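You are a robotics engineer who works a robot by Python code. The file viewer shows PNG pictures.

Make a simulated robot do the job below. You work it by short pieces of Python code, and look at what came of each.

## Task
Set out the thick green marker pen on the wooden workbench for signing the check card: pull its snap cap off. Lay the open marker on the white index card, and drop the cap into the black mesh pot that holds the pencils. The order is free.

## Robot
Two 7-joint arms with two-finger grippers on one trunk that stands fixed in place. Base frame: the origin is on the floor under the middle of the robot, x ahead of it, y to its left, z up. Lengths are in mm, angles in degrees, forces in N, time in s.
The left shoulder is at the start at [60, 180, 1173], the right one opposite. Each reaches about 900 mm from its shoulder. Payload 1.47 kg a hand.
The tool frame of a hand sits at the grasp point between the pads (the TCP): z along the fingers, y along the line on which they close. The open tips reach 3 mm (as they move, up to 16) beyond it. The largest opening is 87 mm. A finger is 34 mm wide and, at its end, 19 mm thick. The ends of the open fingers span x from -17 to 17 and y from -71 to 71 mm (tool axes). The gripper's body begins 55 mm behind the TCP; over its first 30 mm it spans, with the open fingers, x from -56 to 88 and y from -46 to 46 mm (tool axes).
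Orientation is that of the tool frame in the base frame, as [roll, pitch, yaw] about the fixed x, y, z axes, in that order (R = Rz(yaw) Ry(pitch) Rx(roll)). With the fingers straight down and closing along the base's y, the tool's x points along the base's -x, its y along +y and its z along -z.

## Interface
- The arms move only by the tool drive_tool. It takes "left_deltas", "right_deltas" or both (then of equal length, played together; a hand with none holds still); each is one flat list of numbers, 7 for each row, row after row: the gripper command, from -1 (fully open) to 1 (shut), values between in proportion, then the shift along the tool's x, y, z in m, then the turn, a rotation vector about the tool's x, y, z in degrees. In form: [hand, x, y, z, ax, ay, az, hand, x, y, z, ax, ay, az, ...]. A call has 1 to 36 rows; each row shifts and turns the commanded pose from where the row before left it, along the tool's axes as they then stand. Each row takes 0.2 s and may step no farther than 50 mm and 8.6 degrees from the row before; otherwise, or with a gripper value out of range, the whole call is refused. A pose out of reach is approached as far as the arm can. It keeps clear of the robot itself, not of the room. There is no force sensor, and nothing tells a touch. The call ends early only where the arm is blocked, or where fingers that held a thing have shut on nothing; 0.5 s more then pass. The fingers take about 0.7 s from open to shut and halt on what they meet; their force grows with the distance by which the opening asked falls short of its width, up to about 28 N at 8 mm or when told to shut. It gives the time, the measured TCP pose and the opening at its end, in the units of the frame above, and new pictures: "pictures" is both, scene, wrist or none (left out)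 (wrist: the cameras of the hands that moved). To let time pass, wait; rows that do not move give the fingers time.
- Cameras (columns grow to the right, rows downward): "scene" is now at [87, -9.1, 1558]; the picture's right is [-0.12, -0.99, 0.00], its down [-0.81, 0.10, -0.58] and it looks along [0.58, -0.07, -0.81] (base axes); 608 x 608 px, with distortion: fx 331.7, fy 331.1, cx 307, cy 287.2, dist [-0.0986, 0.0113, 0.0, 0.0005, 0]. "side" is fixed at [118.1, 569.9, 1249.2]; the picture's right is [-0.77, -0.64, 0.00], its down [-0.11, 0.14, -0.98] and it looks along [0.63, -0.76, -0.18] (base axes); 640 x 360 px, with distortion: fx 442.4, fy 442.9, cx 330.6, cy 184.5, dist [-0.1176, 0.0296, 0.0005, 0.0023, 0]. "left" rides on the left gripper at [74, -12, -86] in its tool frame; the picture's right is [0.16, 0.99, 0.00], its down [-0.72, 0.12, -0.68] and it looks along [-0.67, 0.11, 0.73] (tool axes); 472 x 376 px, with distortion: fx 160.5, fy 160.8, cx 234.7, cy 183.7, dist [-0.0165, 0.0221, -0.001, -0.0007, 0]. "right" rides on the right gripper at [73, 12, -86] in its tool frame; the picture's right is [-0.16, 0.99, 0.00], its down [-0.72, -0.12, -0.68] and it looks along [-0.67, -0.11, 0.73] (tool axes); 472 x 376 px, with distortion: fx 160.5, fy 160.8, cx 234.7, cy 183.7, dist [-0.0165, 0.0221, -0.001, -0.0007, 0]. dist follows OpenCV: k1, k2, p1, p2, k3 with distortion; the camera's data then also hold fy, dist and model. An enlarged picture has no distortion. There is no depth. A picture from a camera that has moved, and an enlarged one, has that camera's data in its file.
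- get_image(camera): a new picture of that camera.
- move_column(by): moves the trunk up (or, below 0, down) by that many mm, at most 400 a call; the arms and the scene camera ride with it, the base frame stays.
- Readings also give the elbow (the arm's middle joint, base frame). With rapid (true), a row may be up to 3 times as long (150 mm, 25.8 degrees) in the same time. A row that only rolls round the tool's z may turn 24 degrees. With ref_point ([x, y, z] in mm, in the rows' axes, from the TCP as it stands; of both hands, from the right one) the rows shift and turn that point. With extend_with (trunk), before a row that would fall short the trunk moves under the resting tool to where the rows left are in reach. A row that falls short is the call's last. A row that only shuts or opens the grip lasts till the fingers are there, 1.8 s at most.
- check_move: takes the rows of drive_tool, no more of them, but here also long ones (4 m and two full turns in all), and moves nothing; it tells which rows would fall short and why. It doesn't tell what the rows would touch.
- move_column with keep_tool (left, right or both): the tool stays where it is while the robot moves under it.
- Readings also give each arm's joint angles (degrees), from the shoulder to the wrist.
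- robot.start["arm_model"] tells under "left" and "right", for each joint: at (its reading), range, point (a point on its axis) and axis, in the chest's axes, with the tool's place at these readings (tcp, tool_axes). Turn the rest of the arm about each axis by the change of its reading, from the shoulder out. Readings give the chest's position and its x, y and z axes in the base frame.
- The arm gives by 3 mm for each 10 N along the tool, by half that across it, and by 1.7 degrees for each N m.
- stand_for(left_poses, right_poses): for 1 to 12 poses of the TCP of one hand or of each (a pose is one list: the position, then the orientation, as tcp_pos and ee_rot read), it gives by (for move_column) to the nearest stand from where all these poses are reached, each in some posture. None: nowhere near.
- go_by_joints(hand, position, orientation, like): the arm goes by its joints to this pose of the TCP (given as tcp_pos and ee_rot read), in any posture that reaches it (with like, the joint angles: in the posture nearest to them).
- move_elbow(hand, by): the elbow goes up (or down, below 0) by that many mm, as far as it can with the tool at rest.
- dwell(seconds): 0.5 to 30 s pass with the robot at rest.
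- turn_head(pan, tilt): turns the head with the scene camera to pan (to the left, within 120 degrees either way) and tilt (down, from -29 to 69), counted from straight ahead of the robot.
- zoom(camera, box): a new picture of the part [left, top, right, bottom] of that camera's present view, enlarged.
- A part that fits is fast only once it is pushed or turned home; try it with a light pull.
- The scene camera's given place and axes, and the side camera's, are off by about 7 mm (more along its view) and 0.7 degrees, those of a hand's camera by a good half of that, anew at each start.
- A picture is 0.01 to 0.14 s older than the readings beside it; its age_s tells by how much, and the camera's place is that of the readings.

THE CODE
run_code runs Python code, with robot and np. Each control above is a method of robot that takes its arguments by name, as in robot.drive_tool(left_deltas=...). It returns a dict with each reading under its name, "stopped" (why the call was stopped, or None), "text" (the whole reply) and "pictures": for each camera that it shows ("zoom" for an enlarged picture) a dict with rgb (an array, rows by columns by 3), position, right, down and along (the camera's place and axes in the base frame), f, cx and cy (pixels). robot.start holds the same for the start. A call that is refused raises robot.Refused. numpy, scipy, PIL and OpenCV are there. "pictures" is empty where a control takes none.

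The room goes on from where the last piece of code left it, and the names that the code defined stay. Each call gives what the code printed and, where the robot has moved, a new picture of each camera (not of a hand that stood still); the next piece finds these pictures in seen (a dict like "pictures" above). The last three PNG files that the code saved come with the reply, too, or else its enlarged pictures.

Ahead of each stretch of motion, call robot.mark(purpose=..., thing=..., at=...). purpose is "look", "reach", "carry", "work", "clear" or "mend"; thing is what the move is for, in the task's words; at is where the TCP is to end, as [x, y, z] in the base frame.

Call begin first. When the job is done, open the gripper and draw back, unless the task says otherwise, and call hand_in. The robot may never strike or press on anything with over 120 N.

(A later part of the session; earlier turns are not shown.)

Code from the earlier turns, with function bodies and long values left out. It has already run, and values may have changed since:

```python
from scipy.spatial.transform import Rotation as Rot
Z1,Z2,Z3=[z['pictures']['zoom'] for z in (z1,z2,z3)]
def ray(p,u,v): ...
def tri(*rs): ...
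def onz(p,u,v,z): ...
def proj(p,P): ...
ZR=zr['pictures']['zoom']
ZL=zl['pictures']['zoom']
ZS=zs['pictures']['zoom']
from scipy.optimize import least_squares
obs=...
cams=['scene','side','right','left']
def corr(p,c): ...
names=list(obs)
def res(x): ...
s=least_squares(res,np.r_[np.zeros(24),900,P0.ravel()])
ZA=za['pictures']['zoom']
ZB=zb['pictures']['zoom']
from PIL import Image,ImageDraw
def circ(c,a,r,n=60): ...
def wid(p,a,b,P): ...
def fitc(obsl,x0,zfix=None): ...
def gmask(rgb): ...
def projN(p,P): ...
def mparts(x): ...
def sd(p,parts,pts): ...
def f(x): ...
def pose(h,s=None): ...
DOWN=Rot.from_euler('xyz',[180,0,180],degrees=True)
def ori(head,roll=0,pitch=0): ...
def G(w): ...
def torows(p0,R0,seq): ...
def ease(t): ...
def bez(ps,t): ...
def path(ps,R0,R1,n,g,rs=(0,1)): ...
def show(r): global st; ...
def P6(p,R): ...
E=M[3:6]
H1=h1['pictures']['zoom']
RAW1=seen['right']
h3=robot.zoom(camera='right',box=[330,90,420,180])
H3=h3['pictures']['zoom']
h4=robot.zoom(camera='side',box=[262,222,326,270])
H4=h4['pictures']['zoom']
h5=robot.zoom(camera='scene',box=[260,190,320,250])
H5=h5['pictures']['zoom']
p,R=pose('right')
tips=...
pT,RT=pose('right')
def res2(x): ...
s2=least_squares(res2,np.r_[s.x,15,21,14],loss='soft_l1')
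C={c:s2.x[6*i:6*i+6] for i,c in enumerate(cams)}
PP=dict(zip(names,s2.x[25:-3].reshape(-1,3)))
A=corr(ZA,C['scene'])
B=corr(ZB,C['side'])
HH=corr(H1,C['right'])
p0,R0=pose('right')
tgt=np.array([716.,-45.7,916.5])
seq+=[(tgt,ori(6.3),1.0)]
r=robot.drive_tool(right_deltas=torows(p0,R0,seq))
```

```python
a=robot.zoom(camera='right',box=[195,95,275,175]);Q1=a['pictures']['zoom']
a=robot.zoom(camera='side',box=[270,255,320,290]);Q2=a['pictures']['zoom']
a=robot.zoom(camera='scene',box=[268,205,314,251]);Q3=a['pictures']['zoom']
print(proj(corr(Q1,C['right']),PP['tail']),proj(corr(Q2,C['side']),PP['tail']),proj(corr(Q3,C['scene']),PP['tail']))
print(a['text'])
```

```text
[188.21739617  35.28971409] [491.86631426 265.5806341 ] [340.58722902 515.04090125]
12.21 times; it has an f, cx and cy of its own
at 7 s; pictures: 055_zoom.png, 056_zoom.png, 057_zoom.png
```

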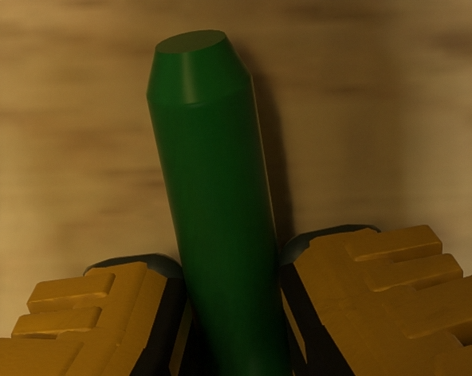

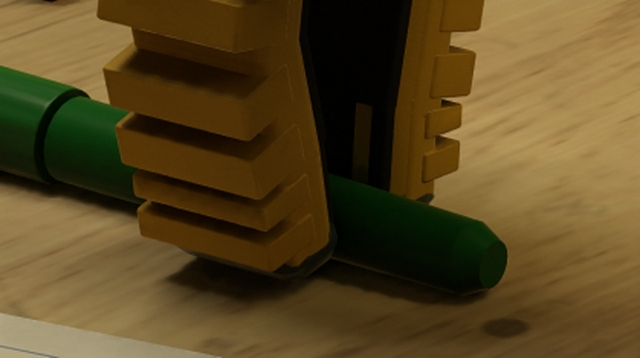

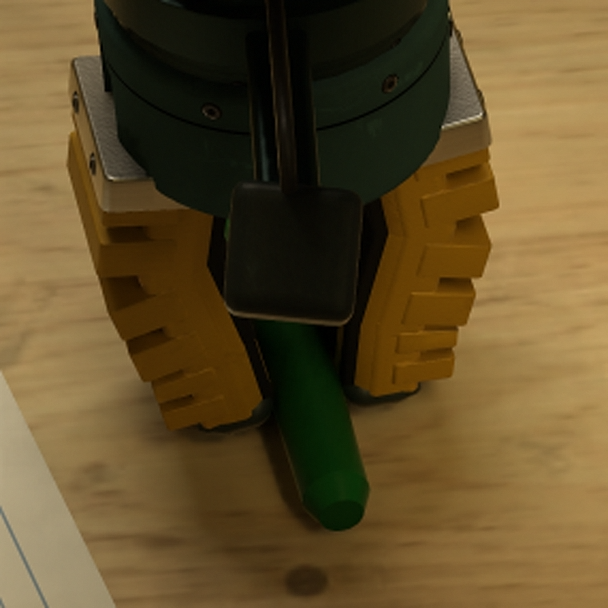

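```python
robot.mark(purpose='carry',thing='green marker pen',at=[560.,-20.,1080.])
p0,R0=pose('right')
seq=path([p0,p0+[0,0,20],p0+[-8,0,40]],R0,R0,5,1.0)
r=robot.drive_tool(right_deltas=torows(p0,R0,seq));show(r)
a=robot.zoom(camera='right',box=[170,70,320,220]);Q1=a['pictures']['zoom']
a=robot.zoom(camera='side',box=[250,220,330,280]);Q2=a['pictures']['zoom']
a=robot.zoom(camera='scene',box=[258,185,318,245]);Q3=a['pictures']['zoom']
```

```text
t: 8.1
left_tcp_pos: [483.9, 221.0, 1240.8]
left_ee_rot: [-179.9, -0.1, -180.0]
left_grip_width: 87.1
left_joint angles: [-5.1, 10.5, 1.9, 101.9, -21.4, 71.4, 14.5]
left_elbow: [166.0, 292.0, 1507.7]
right_tcp_pos: [708.6, -45.2, 955.8]
right_ee_rot: [-179.9, 0.0, -173.5]
right_grip_width: 2.7
right_joint angles: [-11.2, 71.3, -2.1, 51.5, -20.1, 62.5, 14.1]
right_elbow: [410.8, -144.8, 1272.0]
right joints allow a turn about the tool's z of: [180.0, -200.0]
trunk travel left (down, up): [-173.0, 57.0]
chest position: [29.7, -0.1, 1172.4]
chest axes: [[1.0, 0.0, 0.0], [0.0, 1.0, 0.0], [0.0, 0.0, 1.0]]
head pan, tilt: [-6.7, 54.4]
at 8 s; pictures: scene, right, side, 059_zoom.png, 060_zoom.png, 061_zoom.png
```

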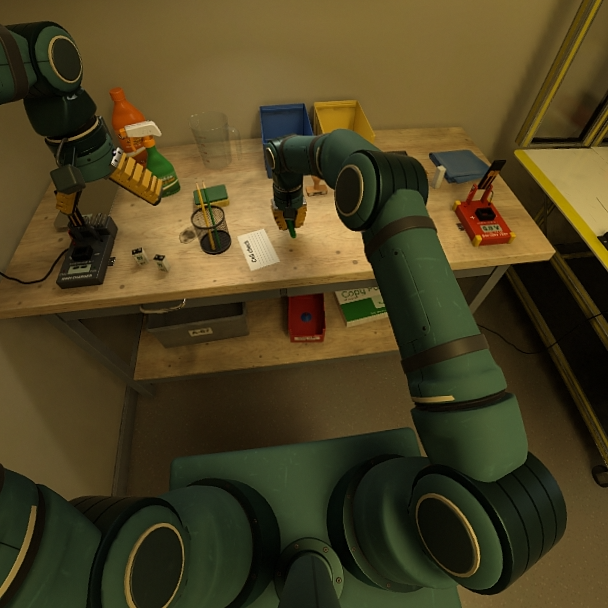

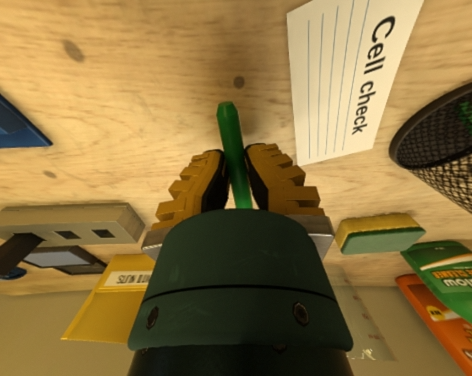

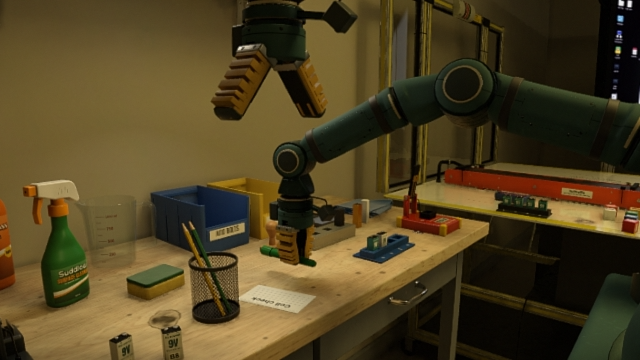

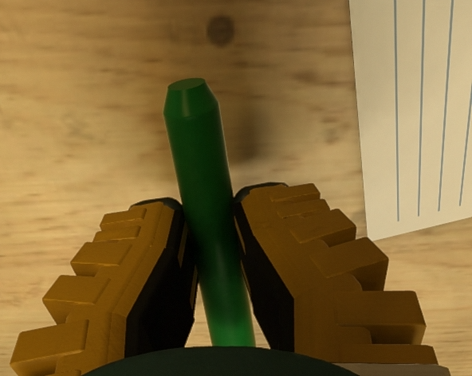

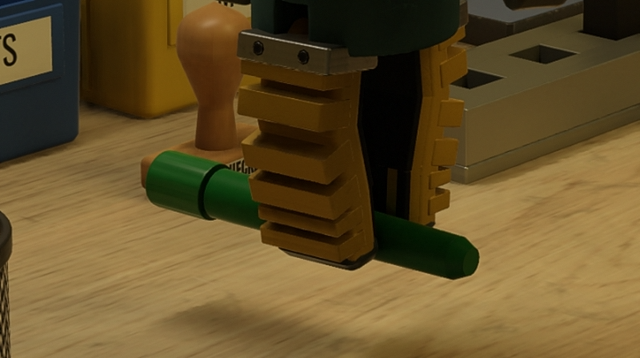

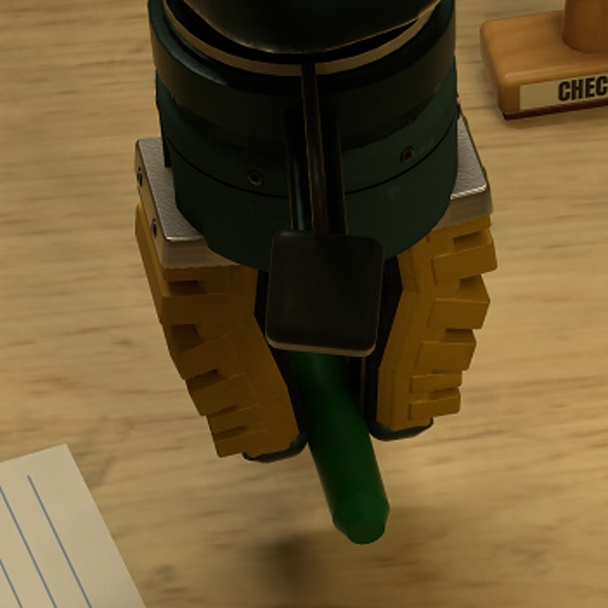

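```python
q1,q2,q3=corr(Q1,C['right']),corr(Q2,C['side']),corr(Q3,C['scene'])
p,R=pose('right')
t_,e=tri(ray(q1,186,85),ray(q2,471,262),ray(q3,368,529));print(t_,e,R.inv().apply(t_-p))
def onplane(pic,u,v,p,n):
    o,d=ray(pic,u,v);return o+d*((p-o)@n)/(d@n)
n=R.apply([0,1,0])
for nm,uv in(('capend',(166,179)),('mouth',(217,191)),('tail',(471,262))): print(nm,R.inv().apply(onplane(q2,*uv,p,n)-p).round(1))
tl=np.array([46.5,0,11.5]);el=np.array([-87.5,0,7.5])
def overlay(pic,p,R,name,tl=tl,el=el):
    im=Image.fromarray(pic['rgb']);d=ImageDraw.Draw(im)
    for q in mparts(np.r_[p+R.apply(tl),p+R.apply(el),24.3,9.8,8.5,7.2,4.6,6.4]):
        for u,v in projN(pic,q):d.point((u,v),fill=(255,0,255))
    im.save(name)
overlay(q2,p,R,'o1.png');overlay(q1,p,R,'o2.png')
# plan
HP=np.array([555.,-25,1090]);HR=ori(6.5,45)
capc=HP+HR.apply([-75.5,0,7.9]);LR=ori(6.5,-45);print(capc)
pl,Rl=pose('left')
print(robot.check_move(right_deltas=torows(p,R,[(HP,HR,1)]*3),left_deltas=torows(pl,Rl,[(capc+LR.apply([-7,0,-70]),LR,0),(capc+LR.apply([-7,0,-6]),LR,0),(capc+LR.apply([-50,0,-6]),LR,0)]))['text'])
```

```text
[662.2 -51.3 942.3] [0.9, 0.4, 0.5] [46.79227371 -0.78459604 13.50138994]
capend [-85.6  -0.    9.4]
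mouth [-61.8  -0.    9.3]
tail [47.8 -0.  12.9]
[ 629.3823057   -10.90292233 1084.41385643]
every row is in reach
at 8 s; pictures: scene, side, o1.png, o2.png
```

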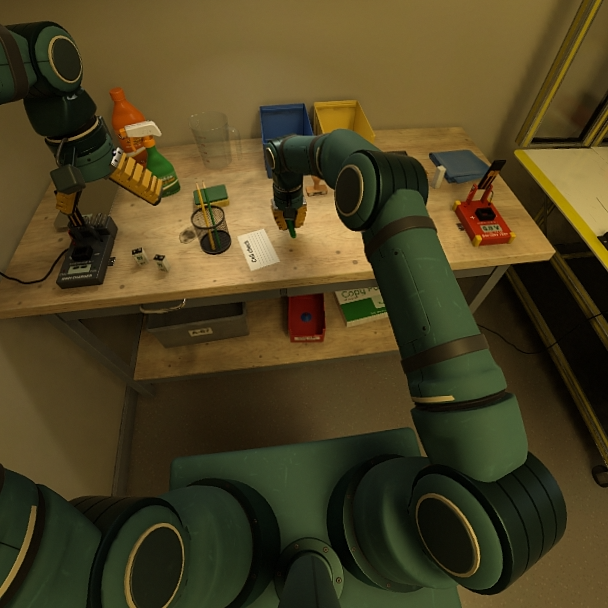

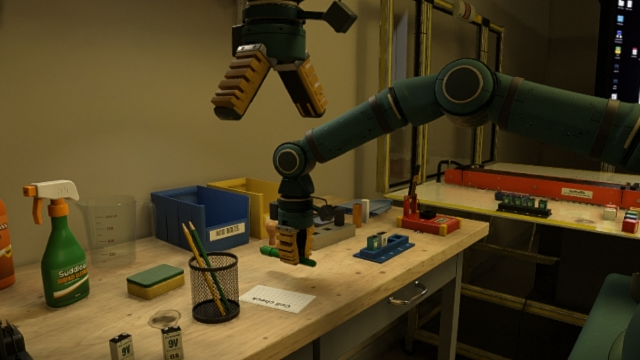

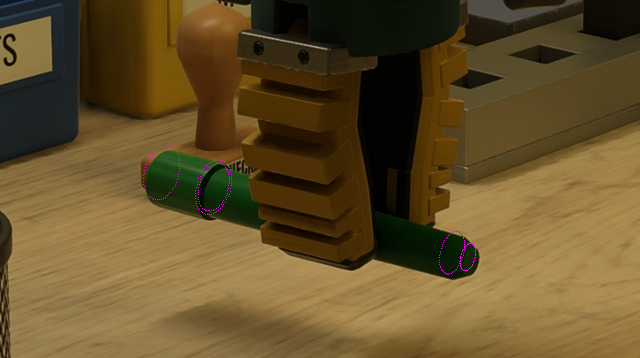

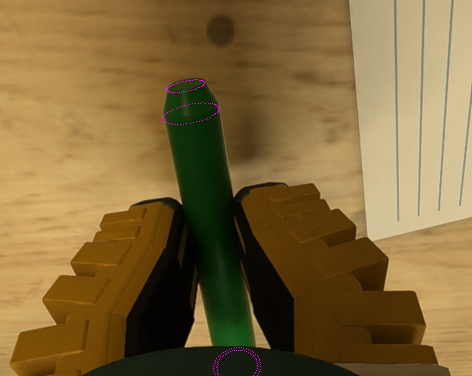

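```python
tl=np.array([47,0,13.]);el=np.array([-86.5,0,9.]);al=(el-tl)/np.linalg.norm(el-tl)
def leftgrasp(p,R,depth=7,along=19):
    a=R.apply(al);m=p+R.apply(el-al*24.3)
    x=-a;z=-R.apply([0,1,0]);z-=x*(z@x);z/=np.linalg.norm(z);y=np.cross(z,x)
    RL=Rot.from_matrix(np.c_[x,y,z]);return m+a*along-z*depth,RL
gL,RL=leftgrasp(HP,HR);print(gL,RL.as_matrix().round(2))
pre=gL+RL.apply([0,0,-42])
pr,Rr=pose('right');pl,Rl=pose('left')
n=16
sR=path([pr,pr+[-30,0,90],HP],Rr,HR,n-2,1.0);sR+=[sR[-1]]*2
sL=path([pl,pre+RL.apply([0,0,-90]),pre],Rl,RL,n,lambda t:G(87-42*min(1,t*1.4)))
kw=dict(right_deltas=torows(pr,Rr,sR),left_deltas=torows(pl,Rl,sL))
c=robot.check_move(**kw)['text'];print(c)
if c.startswith('every'):
    robot.mark(purpose='reach',thing='snap cap',at=[float(v) for v in gL])
    r=robot.drive_tool(**kw);show(r)
    a=robot.zoom(camera='left',box=[150,50,330,230]);Q1=a['pictures']['zoom']
    a=robot.zoom(camera='right',box=[170,70,320,220]);Q2=a['pictures']['zoom']
    a=robot.zoom(camera='scene',box=[220,150,340,270]);Q3=a['pictures']['zoom']
```

```text
[ 634.38694284   -4.4551298  1088.47354719] [[-1.   -0.05  0.08]
 [-0.09  0.71 -0.7 ]
 [-0.02 -0.71 -0.71]]
every row is in reach
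t: 11.6
left_tcp_pos: [631.0, 24.6, 1116.9]
left_ee_rot: [-135.3, 1.4, -174.9]
left_grip_width: 47.0
left_joint angles: [7.6, 43.2, 18.8, 86.1, 15.3, 46.0, -0.8]
left_elbow: [331.7, 283.8, 1390.4]
right_tcp_pos: [554.9, -25.5, 1092.0]
right_ee_rot: [134.9, 0.0, -173.7]
right_grip_width: 2.7
right_joint angles: [16.4, 41.5, 28.5, 98.4, 9.4, 46.2, -6.1]
right_elbow: [319.3, -321.5, 1385.3]
left joints allow a turn about the tool's z of: [220.0, -200.0]
right joints allow a turn about the tool's z of: [210.0, -220.0]
trunk travel left (down, up): [-173.0, 57.0]
chest position: [29.6, -0.1, 1172.1]
chest axes: [[1.0, 0.0, 0.0001], [0.0, 1.0, 0.0], [-0.0001, 0.0, 1.0]]
head pan, tilt: [-6.7, 54.4]
at 12 s; pictures: scene, right, left, side, 067_zoom.png, 068_zoom.png, 069_zoom.png
```

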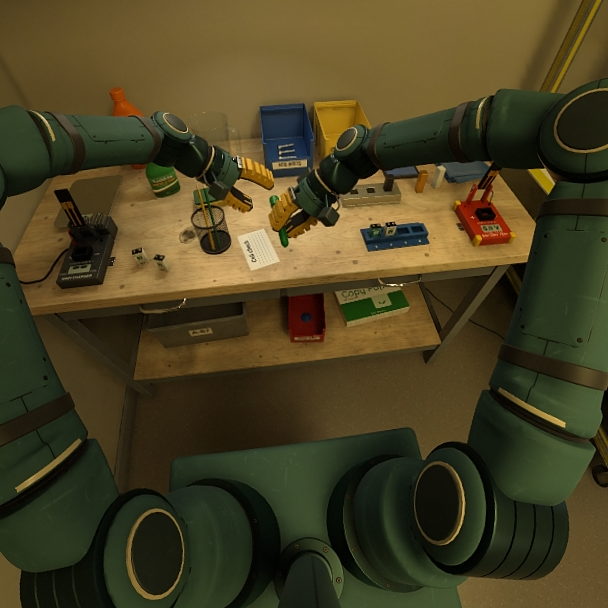

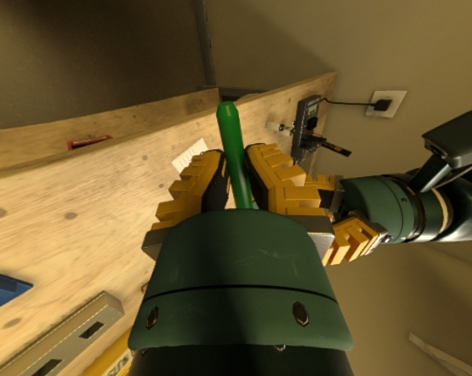

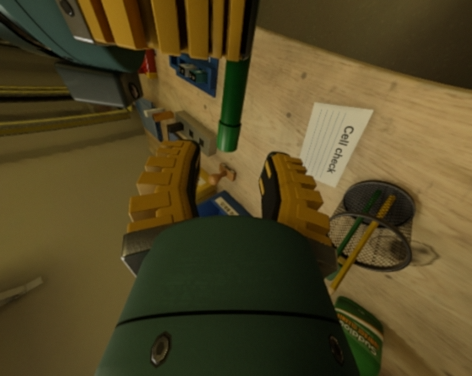

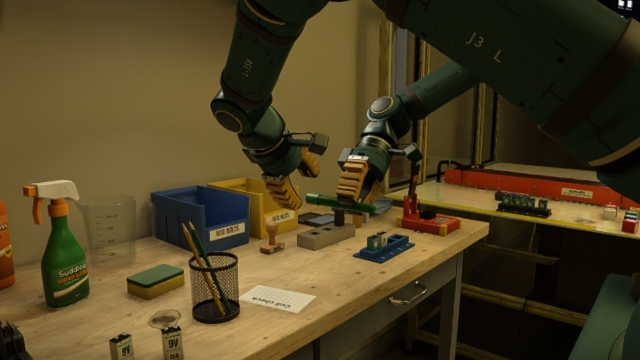

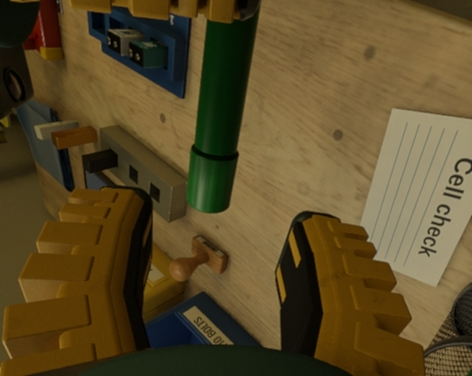

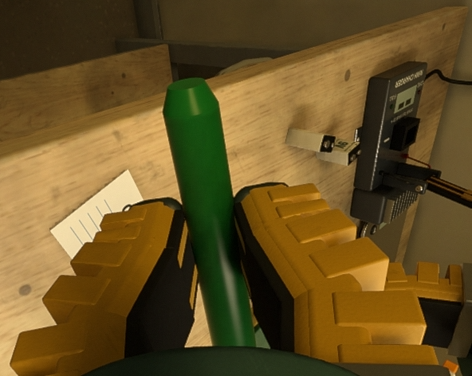

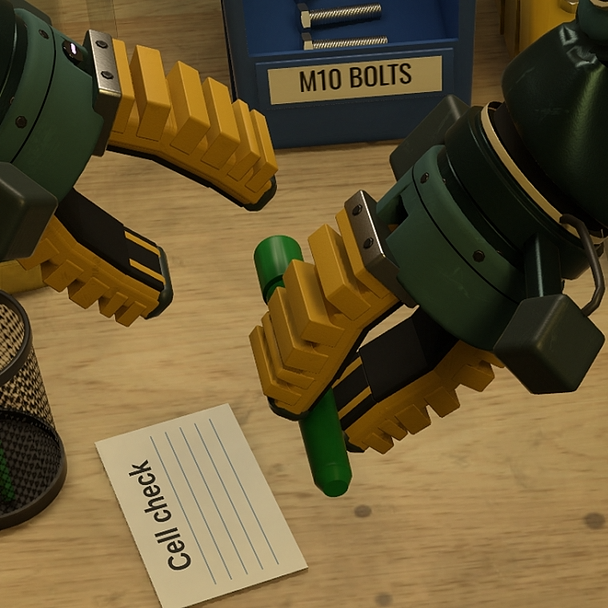

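```python
a=robot.zoom(camera='side',box=[255,140,385,225]);Q4=a['pictures']['zoom']
def corrh(pic,h):
    # hand camera correction rides with the tool
    p,R=pose(h);D=R*DOWN.inv();return corr(pic,np.r_[D.apply(C[h][:3]),D.apply(C[h][3:])])
pr,Rr=pose('right');pl,Rl=pose('left')
q1,q3,q4=corrh(Q1,'left'),corr(Q3,C['scene']),corr(Q4,C['side'])
for i,q in enumerate((q1,q3,q4)):
    overlay(q,pr,Rr,f'o{i}.png',tl,el)
    im=Image.open(f'o{i}.png');d=ImageDraw.Draw(im)
    for sx in(1,-1):
        for sy in(1,-1):
            u,v=proj(q,pl+Rl.apply([14.7*sx,25.2*sy,15]));d.ellipse([u-2,v-2,u+2,v+2],fill=(0,255,255))
    im.save(f'o{i}.png')
print(Rl.inv().apply(pr+Rr.apply(el)-pl),Rl.inv().apply(pr+Rr.apply(el-24.3*al)-pl))
```

```text
[-5.32979608 -2.76232278 46.89851085] [18.97007125 -2.81382977 46.83691061]
at 12 s; pictures: o0.png, o1.png, o2.png
```

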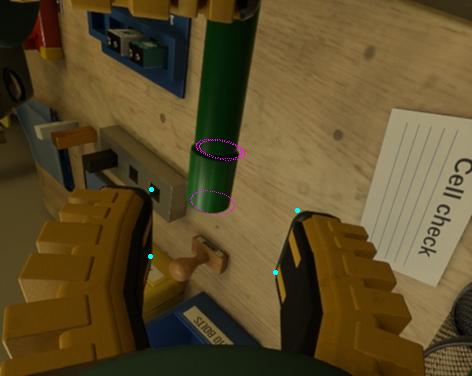

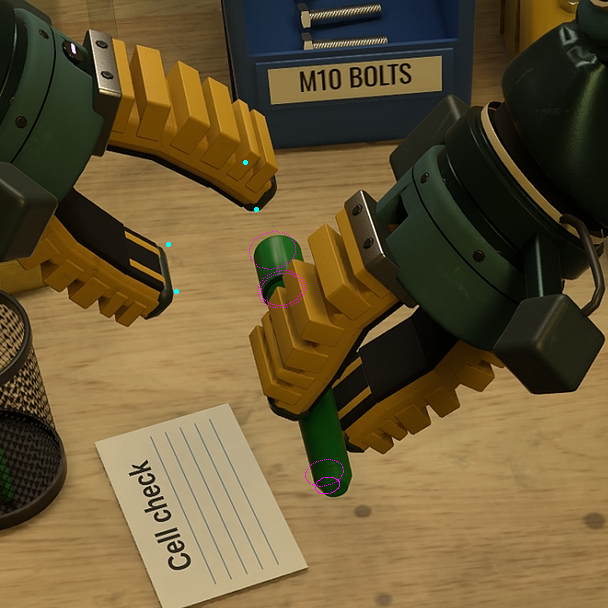

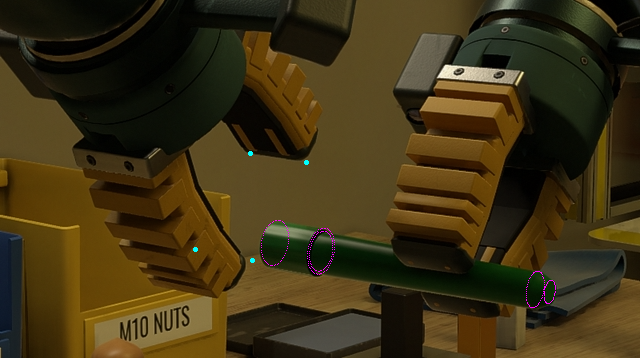

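```python
tgt=pl+Rl.apply([-0.5,-3.3,40])
seq=path([pl,pl+Rl.apply([-0.5,-3.3,20]),tgt],Rl,Rl,6,G(45))+[(tgt,Rl,1.0)]
r=robot.drive_tool(left_deltas=torows(pl,Rl,seq));show(r)
a=robot.zoom(camera='left',box=[160,70,310,220]);Q1=a['pictures']['zoom']
a=robot.zoom(camera='side',box=[275,155,385,230]);Q4=a['pictures']['zoom']
a=robot.zoom(camera='scene',box=[230,165,320,255]);Q3=a['pictures']['zoom']
```

```text
t: 14.1
left_tcp_pos: [635.9, -5.6, 1092.4]
left_ee_rot: [-135.1, 1.2, -174.9]
left_grip_width: 8.7
left_joint angles: [5.5, 47.2, 18.8, 85.2, 15.3, 42.5, -0.5]
left_elbow: [350.6, 271.1, 1374.0]
right_tcp_pos: [555.5, -26.0, 1091.2]
right_ee_rot: [135.0, -0.3, -173.9]
right_grip_width: 2.7
right_joint angles: [16.4, 41.5, 28.4, 98.4, 9.5, 46.3, -5.9]
right_elbow: [320.1, -320.7, 1388.3]
left joints allow a turn about the tool's z of: [220.0, -200.0]
trunk travel left (down, up): [-173.0, 57.0]
chest position: [29.7, -0.2, 1172.1]
chest axes: [[1.0, 0.0, 0.0], [0.0, 1.0, 0.0001], [0.0, -0.0001, 1.0]]
head pan, tilt: [-6.7, 54.4]
at 14 s; pictures: scene, left, side, 073_zoom.png, 074_zoom.png, 075_zoom.png
```

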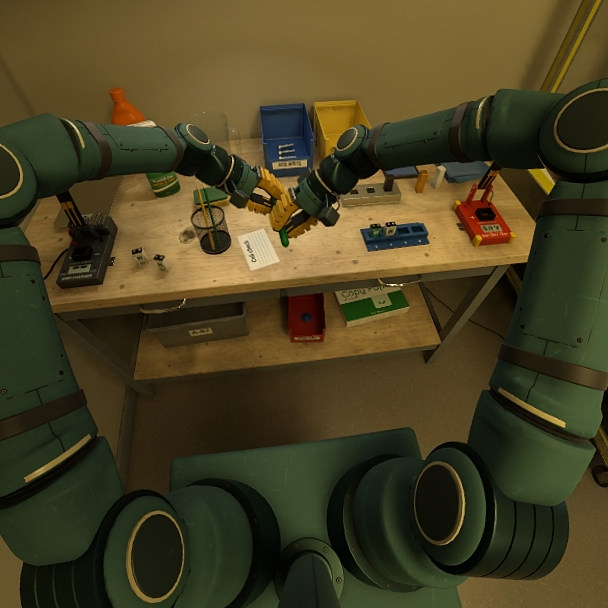

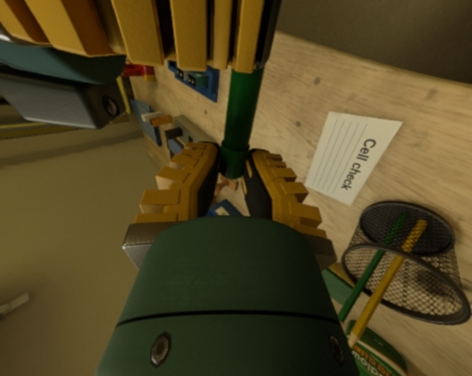

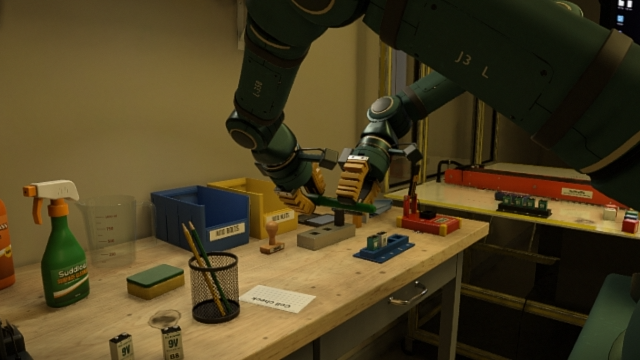

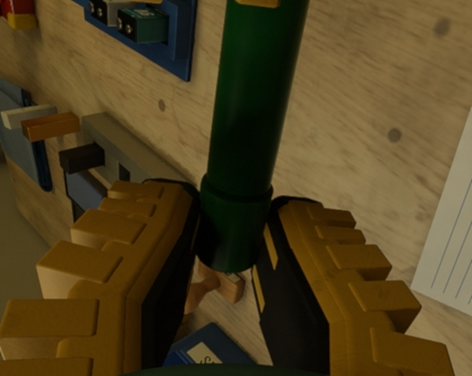

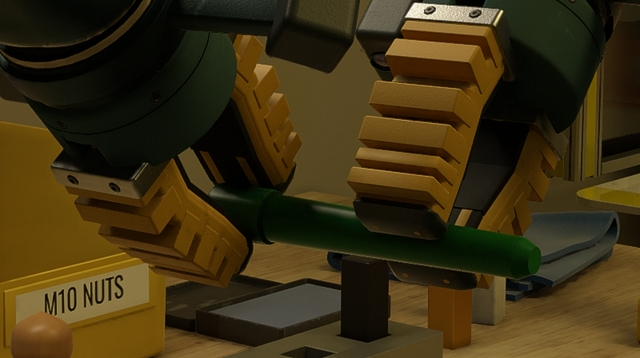

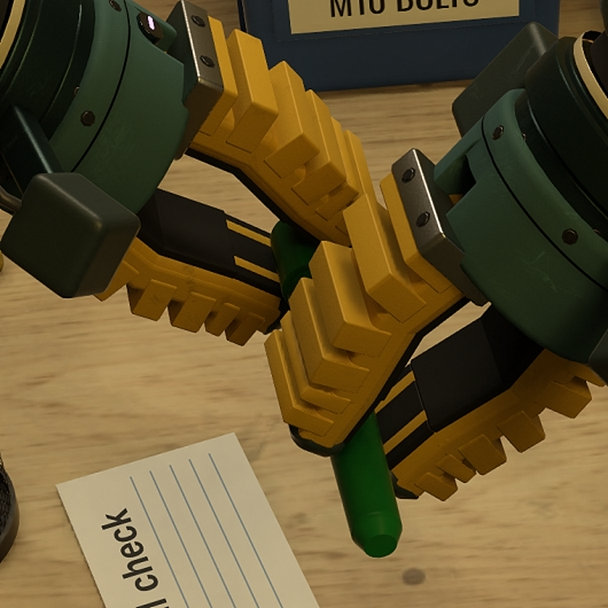

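```python
pl,Rl=pose('left')
robot.mark(purpose='work',thing='snap cap',at=[float(v) for v in pl+Rl.apply([-42,0,0])])
rows=[]
for d in(2,3,4,5,7,8,8,5): rows+=[1,-d/1000,0,0,0,0,0]
r=robot.drive_tool(left_deltas=rows);show(r)
a=robot.zoom(camera='left',box=[160,50,320,210]);Q1=a['pictures']['zoom']
a=robot.zoom(camera='side',box=[265,155,385,230]);Q4=a['pictures']['zoom']
a=robot.zoom(camera='right',box=[170,70,320,220]);Q2=a['pictures']['zoom']
```

```text
t: 16.0
left_tcp_pos: [677.8, -0.3, 1091.3]
left_ee_rot: [-135.1, 1.2, -174.9]
left_grip_width: 7.3
left_joint angles: [4.0, 52.7, 17.2, 73.4, 13.9, 48.7, 0.9]
left_elbow: [371.4, 258.9, 1350.7]
right_tcp_pos: [557.3, -26.5, 1091.0]
right_ee_rot: [134.9, -0.1, -173.3]
right_grip_width: 2.7
right_joint angles: [16.3, 41.6, 28.4, 98.1, 9.3, 46.6, -6.2]
right_elbow: [319.1, -322.1, 1389.6]
left joints allow a turn about the tool's z of: [210.0, -190.0]
trunk travel left (down, up): [-173.0, 57.0]
chest position: [29.9, -0.1, 1172.1]
chest axes: [[1.0, 0.0, -0.0002], [0.0, 1.0, 0.0], [0.0002, 0.0, 1.0]]
head pan, tilt: [-6.7, 54.4]
at 16 s; pictures: scene, left, side, 078_zoom.png, 079_zoom.png, 080_zoom.png
```

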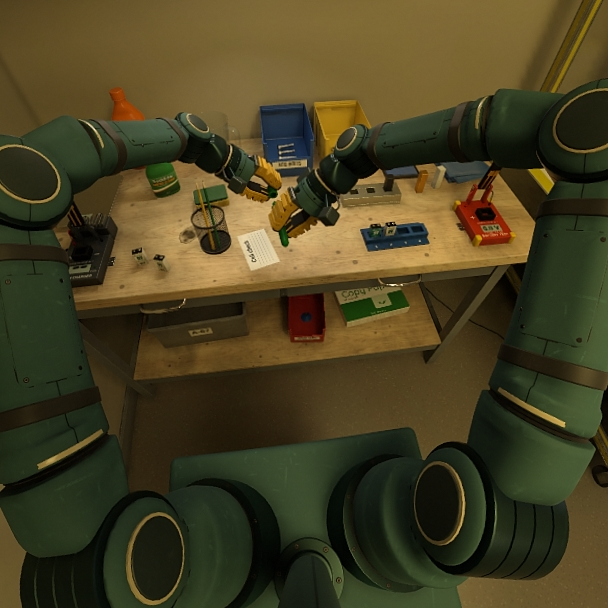

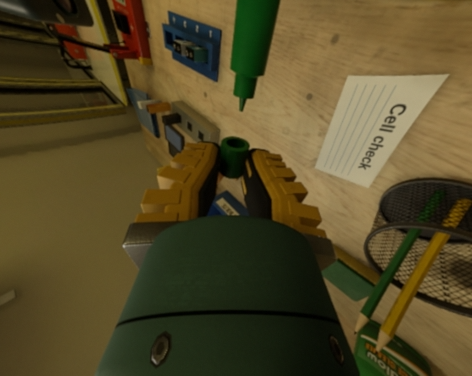

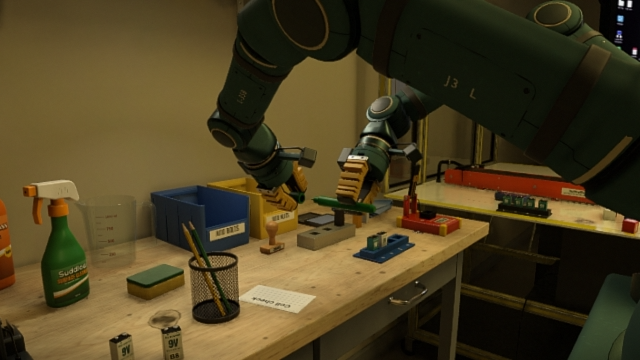

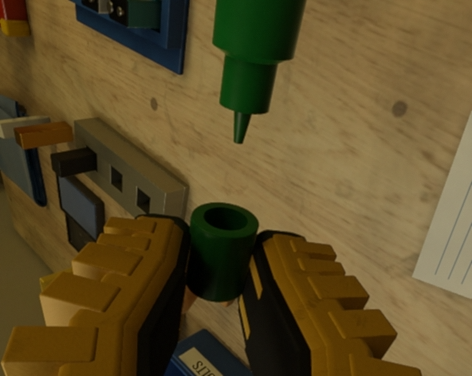

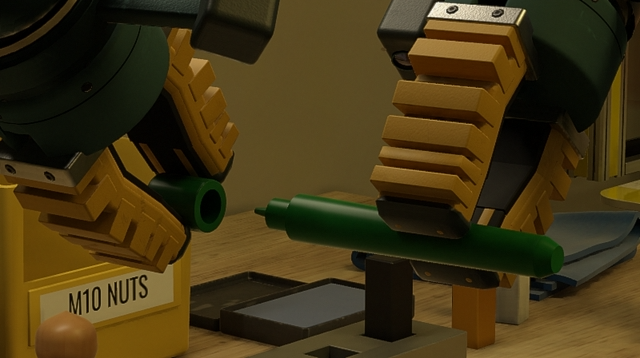

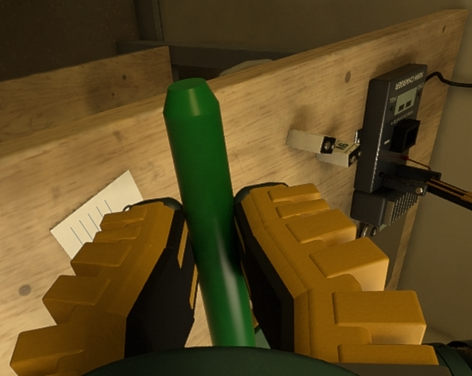

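```python
pr,Rr=pose('right');pl,Rl=pose('left')
q1,q4=corrh(Q1,'left'),corr(Q4,C['side'])
X,e=tri(ray(q1,239,141),ray(q4,255,210));print('nib',Rr.inv().apply(X-pr).round(1),e)
X,e=tri(ray(q1,224,218),ray(q4,210,206));print('mouth',Rl.inv().apply(X-pl).round(1),e)
X,e=tri(ray(q1,217,282),ray(q4,162,195));print('cap end',Rl.inv().apply(X-pl).round(1),e)
S3=corr(Z3,C['scene']);SS=corr(ZS,C['side']);L_=corr(ZL,C['left'])
print('Y foot',tri(ray(S3,336,488),ray(SS,335,298),ray(L_,330,156)),'G foot',tri(ray(S3,373,480),ray(SS,351,288),ray(L_,313,157)))
a=robot.zoom(camera='left',box=[330,170,472,340]);Q5=a['pictures']['zoom'];q5=corrh(Q5,'left')
a=robot.zoom(camera='scene',box=[180,195,242,257]);Q6=a['pictures']['zoom'];q6=corr(Q6,C['scene'])
rim,e=fitc([(S3,[(196,300),(310,221),(400,280),(285,367),(225,250),(370,332)]),(SS,[(234,150),(376,135),(305,117)]),(L_,[(257,238),(361,245),(310,203),(312,282)])],[710,153,993,42]);print(rim,e)
for i,q in enumerate((q5,q6)):
    im=Image.fromarray(q['rgb']);d=ImageDraw.Draw(im)
    for rr in(rim[3],36):
        for u,v in projN(q,circ(rim[:3],np.array([0,0,1.]),rr,120)):d.point((u,v),fill=(255,0,255))
    im.save(f'o{i}.png')
```

```text
nib [-79.7  -1.1   9.2] [0.7, 0.7]
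mouth [19.8 -0.5 13.6] [0.8, 0.8]
cap end [-1.7  0.5 10.4] [0.7, 0.7]
Y foot (array([681.8, 155.8, 903.3]), [0.6, 0.9, 0.7]) G foot (array([686.1, 140.5, 902.1]), [0.8, 1.2, 0.5])
[709.1 152.2 992.6  41.9] [2.5 1.1 0.7 4.5 0.8 0.7 0.6 1.8 4.4 1.2 0.8 0.7 0.5]
at 16 s; pictures: o0.png, o1.png
```

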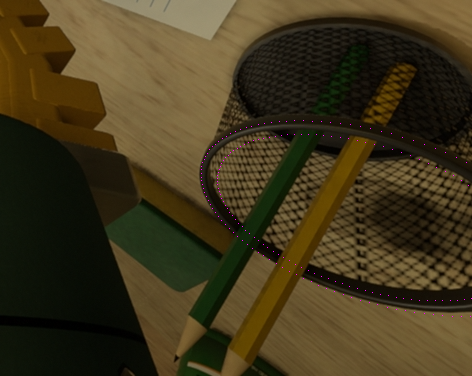

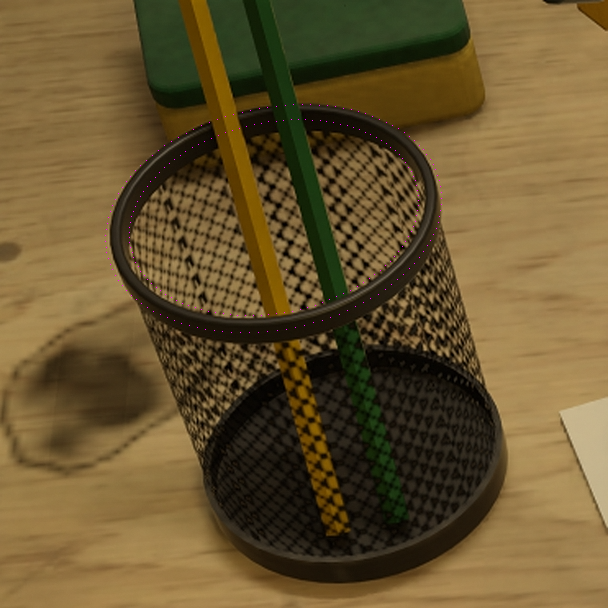

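```python
pr,Rr=pose('right');pl,Rl=pose('left')
u=np.array([np.cos(np.radians(8.9)),np.sin(np.radians(8.9)),0]);v=np.array([-u[1],u[0],0])
capl=np.array([9,0,12.]);RP=ori(8.9)
capT=np.array([709,152,1009.])-4*u+18*v;potT=capT-RP.apply(capl);print(potT)
cardc=np.mean([PP[k] for k in('cFR','cNR','cNL','cFL')],0);RC=ori(2,0,0.9)
cardT=cardc-RC.apply([-16.5,0,11]);cardT[2]=920;print(cardc,cardT)
hov=cardT+[0,0,28]
n=18
sL=path([pl,pl+[5,70,10],potT+[-15,0,70],potT],Rl,RP,14,1.0,rs=(0.1,0.9));sL+=[sL[-1]]*4
sR=[(pr,Rr,1.0)]*4+path([pr,pr+[10,10,-40],hov+[-10,-5,60],hov],Rr,RC,14,1.0,rs=(0.05,0.9))
for (a,Ra,_),(b,Rb,_) in zip(sL,sR):
    print(a.round(),b.round(),[int(min(np.linalg.norm(a+Ra.apply([0,0,-k])-b-Rb.apply([0,0,-j])) for j in range(0,200,10))) for k in(0,70,190)])
kw=dict(right_deltas=torows(pr,Rr,sR),left_deltas=torows(pl,Rl,sL))
c=robot.check_move(**kw)['text'];print(c)
if c.startswith('every'):
    robot.mark(purpose='carry',thing='cap to the black mesh pot, open marker to the white index card',at=[float(x) for x in potT])
    r=robot.drive_tool(**kw);show(r)
    a=robot.zoom(camera='left',box=[130,60,310,240]);Q1=a['pictures']['zoom']
    a=robot.zoom(camera='side',box=[165,205,335,330]);Q4=a['pictures']['zoom']
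    a=robot.zoom(camera='scene',box=[175,170,290,285]);Q3=a['pictures']['zoom']
```

```text
[ 711.15501238  170.55682952 1021.        ]
[674.10839646  42.81743242 899.17826915] [657.79315738  42.24769172 920.        ]
[ 678.    3. 1092.] [ 557.  -26. 1091.] [124, 148, 236]
[ 679.   12. 1093.] [ 557.  -26. 1091.] [127, 153, 243]
[ 680.   26. 1094.] [ 557.  -26. 1091.] [133, 162, 253]
[ 682.   44. 1095.] [ 557.  -26. 1091.] [143, 174, 266]
[ 684.   66. 1094.] [ 558.  -26. 1089.] [156, 189, 279]
[ 687.   89. 1091.] [ 560.  -24. 1084.] [170, 203, 291]
[ 691.  111. 1086.] [ 564.  -21. 1077.] [184, 214, 299]
[ 695.  132. 1078.] [ 570.  -16. 1067.] [193, 221, 299]
[ 699.  148. 1068.] [ 581.   -9. 1055.] [196, 221, 289]
[ 702.  160. 1056.] [ 593.   -0. 1042.] [193, 215, 270]
[ 706.  167. 1043.] [ 608.   10. 1027.] [185, 204, 244]
[ 709.  170. 1032.] [ 622.   19. 1012.] [174, 189, 216]
[ 711.  170. 1024.] [635.  28. 996.] [164, 173, 191]
[ 711.  171. 1021.] [645.  34. 982.] [154, 159, 171]
[ 711.  171. 1021.] [652.  39. 969.] [146, 148, 159]
[ 711.  171. 1021.] [656.  41. 958.] [140, 140, 154]
[ 711.  171. 1021.] [657.  42. 951.] [138, 138, 155]
[ 711.  171. 1021.] [658.  42. 948.] [138, 138, 155]
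every row is in reach
t: 20.0
left_tcp_pos: [710.0, 169.9, 1023.1]
left_ee_rot: [179.9, 0.3, -171.0]
left_grip_width: 7.3
left_joint angles: [-6.5, 59.7, -9.6, 57.2, -13.2, 64.3, 16.5]
left_elbow: [391.6, 201.0, 1321.7]
right_tcp_pos: [656.7, 43.9, 947.1]
right_ee_rot: [179.8, -0.7, -178.0]
right_grip_width: 2.7
right_joint angles: [-20.5, 70.3, -4.4, 61.5, -17.3, 56.7, 27.7]
right_elbow: [393.4, -95.9, 1295.8]
left joints allow a turn about the tool's z of: [200.0, -30.0]
right joints allow a turn about the tool's z of: [170.0, -220.0]
trunk travel left (down, up): [-173.0, 57.0]
chest position: [29.6, -0.1, 1172.1]
chest axes: [[1.0, 0.0, 0.0001], [0.0, 1.0, 0.0], [-0.0001, 0.0, 1.0]]
head pan, tilt: [-6.7, 54.4]
at 20 s; pictures: scene, right, left, side, 086_zoom.png, 087_zoom.png, 088_zoom.png
```

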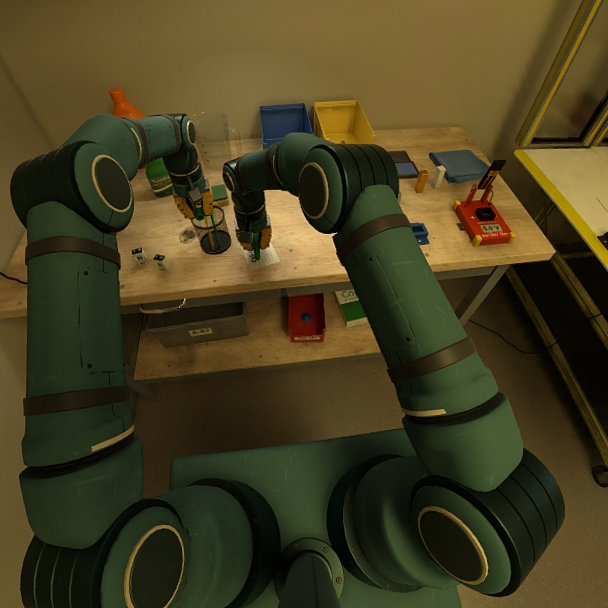

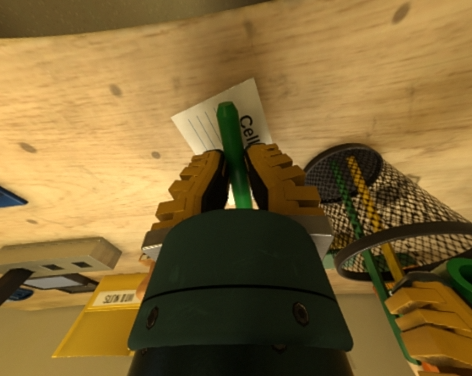

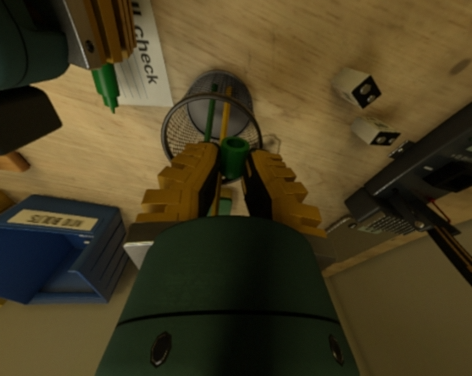

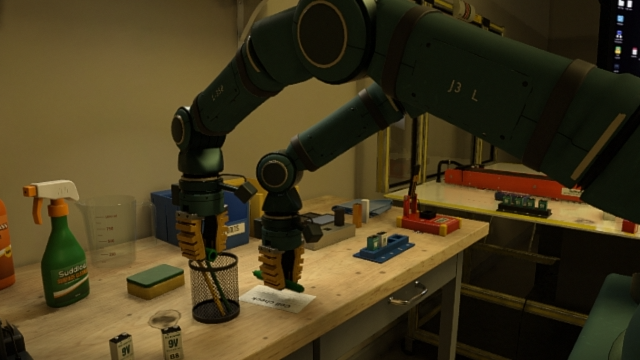

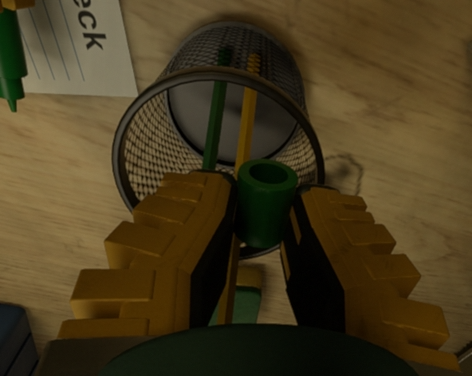

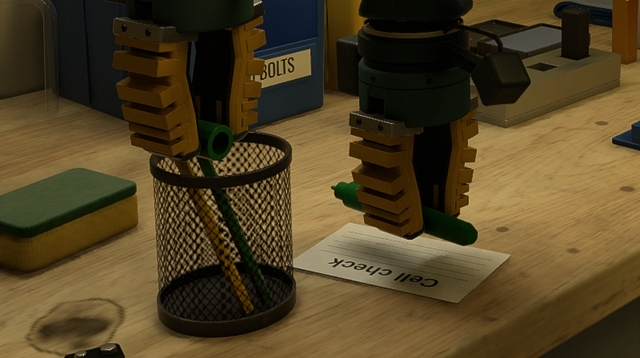

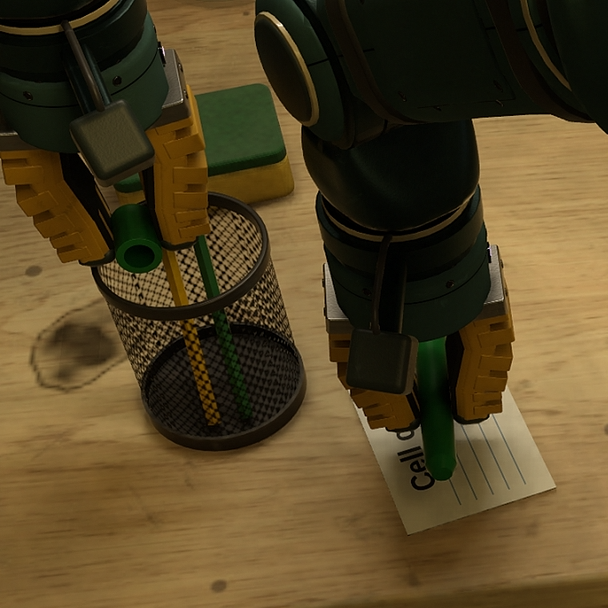

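```python
pr,Rr=pose('right');pl,Rl=pose('left')
q1,q3,q4=corrh(Q1,'left'),corr(Q3,C['scene']),corr(Q4,C['side'])
X,e=tri(ray(q1,268,175),ray(q4,220,143),ray(q3,139,256));print('mouth',X,e,Rl.inv().apply(X-pl).round(1))
print(fitc([(q1,[(112,155),(215,66),(325,170),(145,88),(295,101),(130,212)])],[709,152,993,41],zfix=993))
cc=pl+Rl.apply(capl);print(cc,(cc-[709,152,0])@u,(cc-[709,152,0])@v)
im=Image.fromarray(q1['rgb']);d=ImageDraw.Draw(im)
d.polygon([tuple(proj(q1,np.r_[cc[:2],994]+a*12*u+b*10*v)) for a,b in((1,1),(1,-1),(-1,-1),(-1,1))],outline=(255,0,255));im.save('o0.png')
rr=corrh(seen['right'],'right');print(onz(rr,171,118,899.2),PP['cNR'],onz(rr,253.5,77.5,899.2),PP['cNL'])
```

```text
mouth [ 692.   166.  1008.6] [0.6, 1.0, 1.5] [18.5 -1.1 14.4]
(array([710.3, 152.5, 993. ,  41.1]), array([1. , 1. , 0.8, 1. , 0.9, 1.2]))
[ 701.16970834  168.52262421 1011.0530591 ] -5.1797923215764134 17.535117041038973
[623.5 -10.1 899.2] [623.13416011 -10.62482129 899.253076  ] [602.9  62.  899.2] [603.12261333  62.03675152 899.16969986]
at 20 s; pictures: o0.png
```

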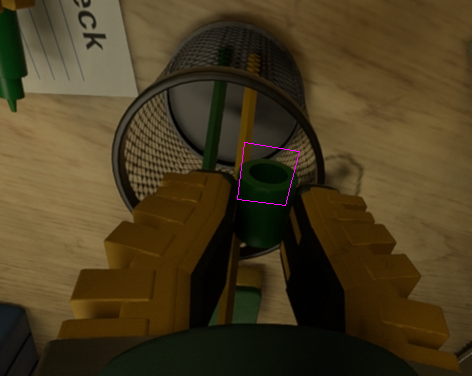

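```python
endL=np.array([610.,225,1150])
robot.mark(purpose='clear',thing='cap, dropped into the black mesh pot',at=[float(x) for x in endL])
seq=[(pl,Rl,G(32))]*2+path([pl,pl+[-15,0,80],endL],Rl,Rl,9,G(32))
r=robot.drive_tool(left_deltas=torows(pl,Rl,seq));show(r)
a=robot.zoom(camera='side',box=[165,205,335,330]);Q4=a['pictures']['zoom']
a=robot.zoom(camera='scene',box=[172,178,252,258]);Q3=a['pictures']['zoom']
```

```text
t: 23.1
left_tcp_pos: [610.3, 226.0, 1150.2]
left_ee_rot: [-180.0, 0.4, -170.9]
left_grip_width: 33.7
left_joint angles: [-9.2, 33.5, -11.4, 82.3, -15.3, 65.0, 15.2]
left_elbow: [289.5, 248.4, 1448.8]
right_tcp_pos: [656.8, 43.9, 946.8]
right_ee_rot: [179.8, -0.7, -178.0]
right_grip_width: 2.7
right_joint angles: [-20.5, 70.3, -4.4, 61.5, -17.3, 56.7, 27.7]
right_elbow: [393.4, -95.9, 1295.8]
left joints allow a turn about the tool's z of: [210.0, -200.0]
trunk travel left (down, up): [-173.0, 57.0]
chest position: [29.6, -0.1, 1172.1]
chest axes: [[1.0, 0.0, 0.0], [0.0, 1.0, 0.0], [0.0, 0.0, 1.0]]
head pan, tilt: [-6.7, 54.4]
at 23 s; pictures: scene, left, side, 091_zoom.png, 092_zoom.png
```

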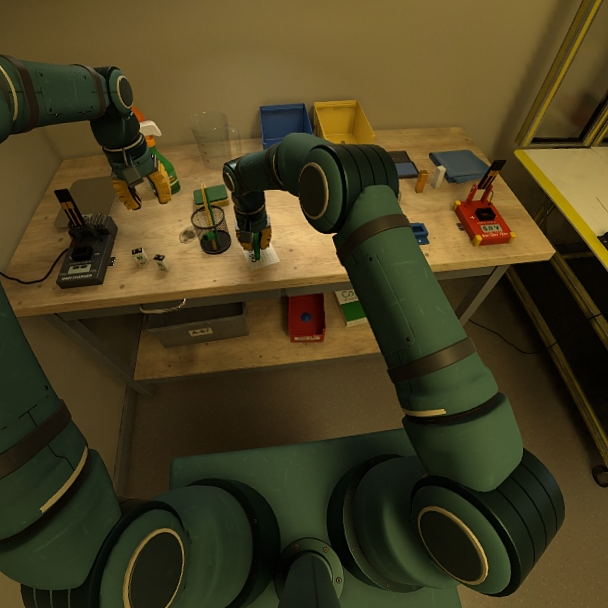

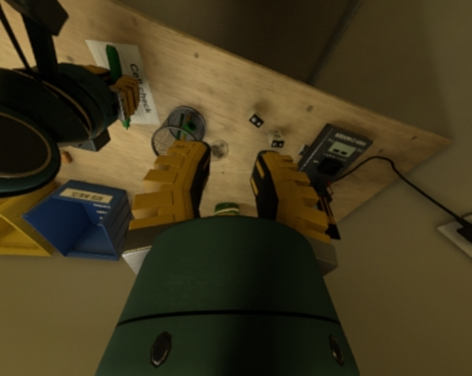

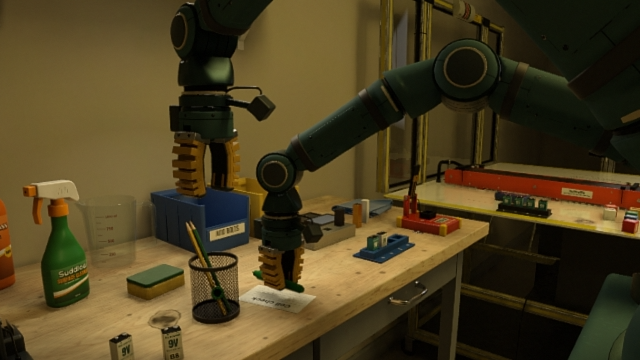

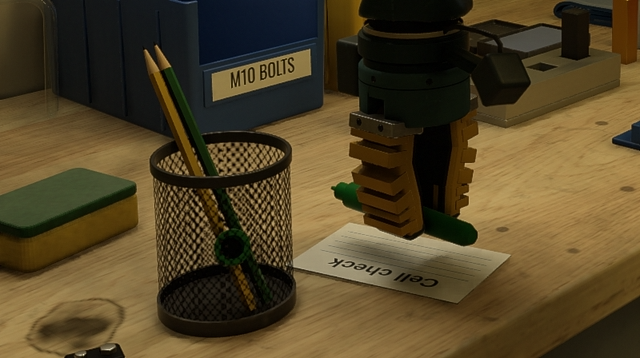

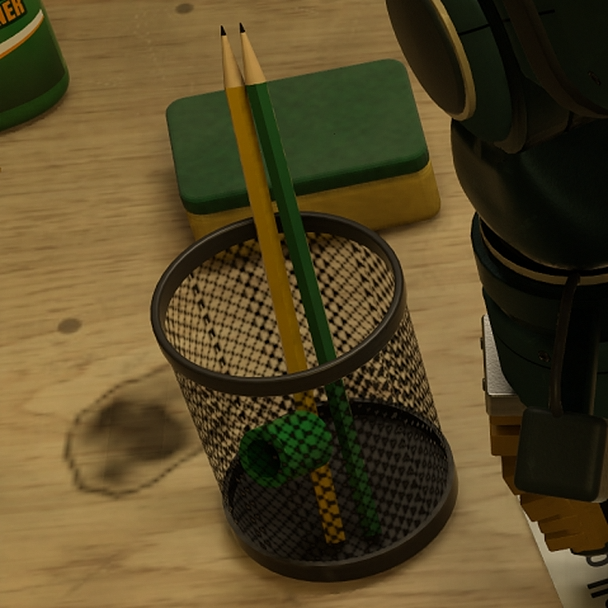

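```python
pr,Rr=pose('right')
robot.mark(purpose='carry',thing='open marker onto the white index card',at=[float(x) for x in cardT])
tgt=np.array([657.4,42.8,919.3])
seq=path([pr,tgt],Rr,Rr,6,1.0)+[(tgt,Rr,1.0)]+[(tgt,Rr,G(w)) for w in(13,19,25,30)]
r=robot.drive_tool(right_deltas=torows(pr,Rr,seq));show(r)
a=robot.zoom(camera='right',box=[150,50,320,220])
a=robot.zoom(camera='side',box=[230,255,330,325])
```

```text
t: 26.0
left_tcp_pos: [610.8, 225.9, 1149.9]
left_ee_rot: [180.0, 0.4, -170.9]
left_grip_width: 33.7
left_joint angles: [-9.2, 33.7, -11.4, 82.1, -15.3, 65.1, 15.2]
left_elbow: [290.7, 250.5, 1450.5]
right_tcp_pos: [656.7, 42.9, 918.6]
right_ee_rot: [179.7, -1.0, -178.1]
right_grip_width: 31.7
right_joint angles: [-19.5, 73.0, -4.5, 60.7, -17.4, 54.9, 27.4]
right_elbow: [400.3, -92.7, 1279.8]
right joints allow a turn about the tool's z of: [170.0, -220.0]
trunk travel left (down, up): [-173.0, 57.0]
chest position: [29.7, -0.1, 1172.1]
chest axes: [[1.0, 0.0, 0.0], [0.0, 1.0, 0.0], [0.0, 0.0, 1.0]]
head pan, tilt: [-6.7, 54.4]
at 26 s; pictures: scene, right, side, 095_zoom.png, 096_zoom.png
```

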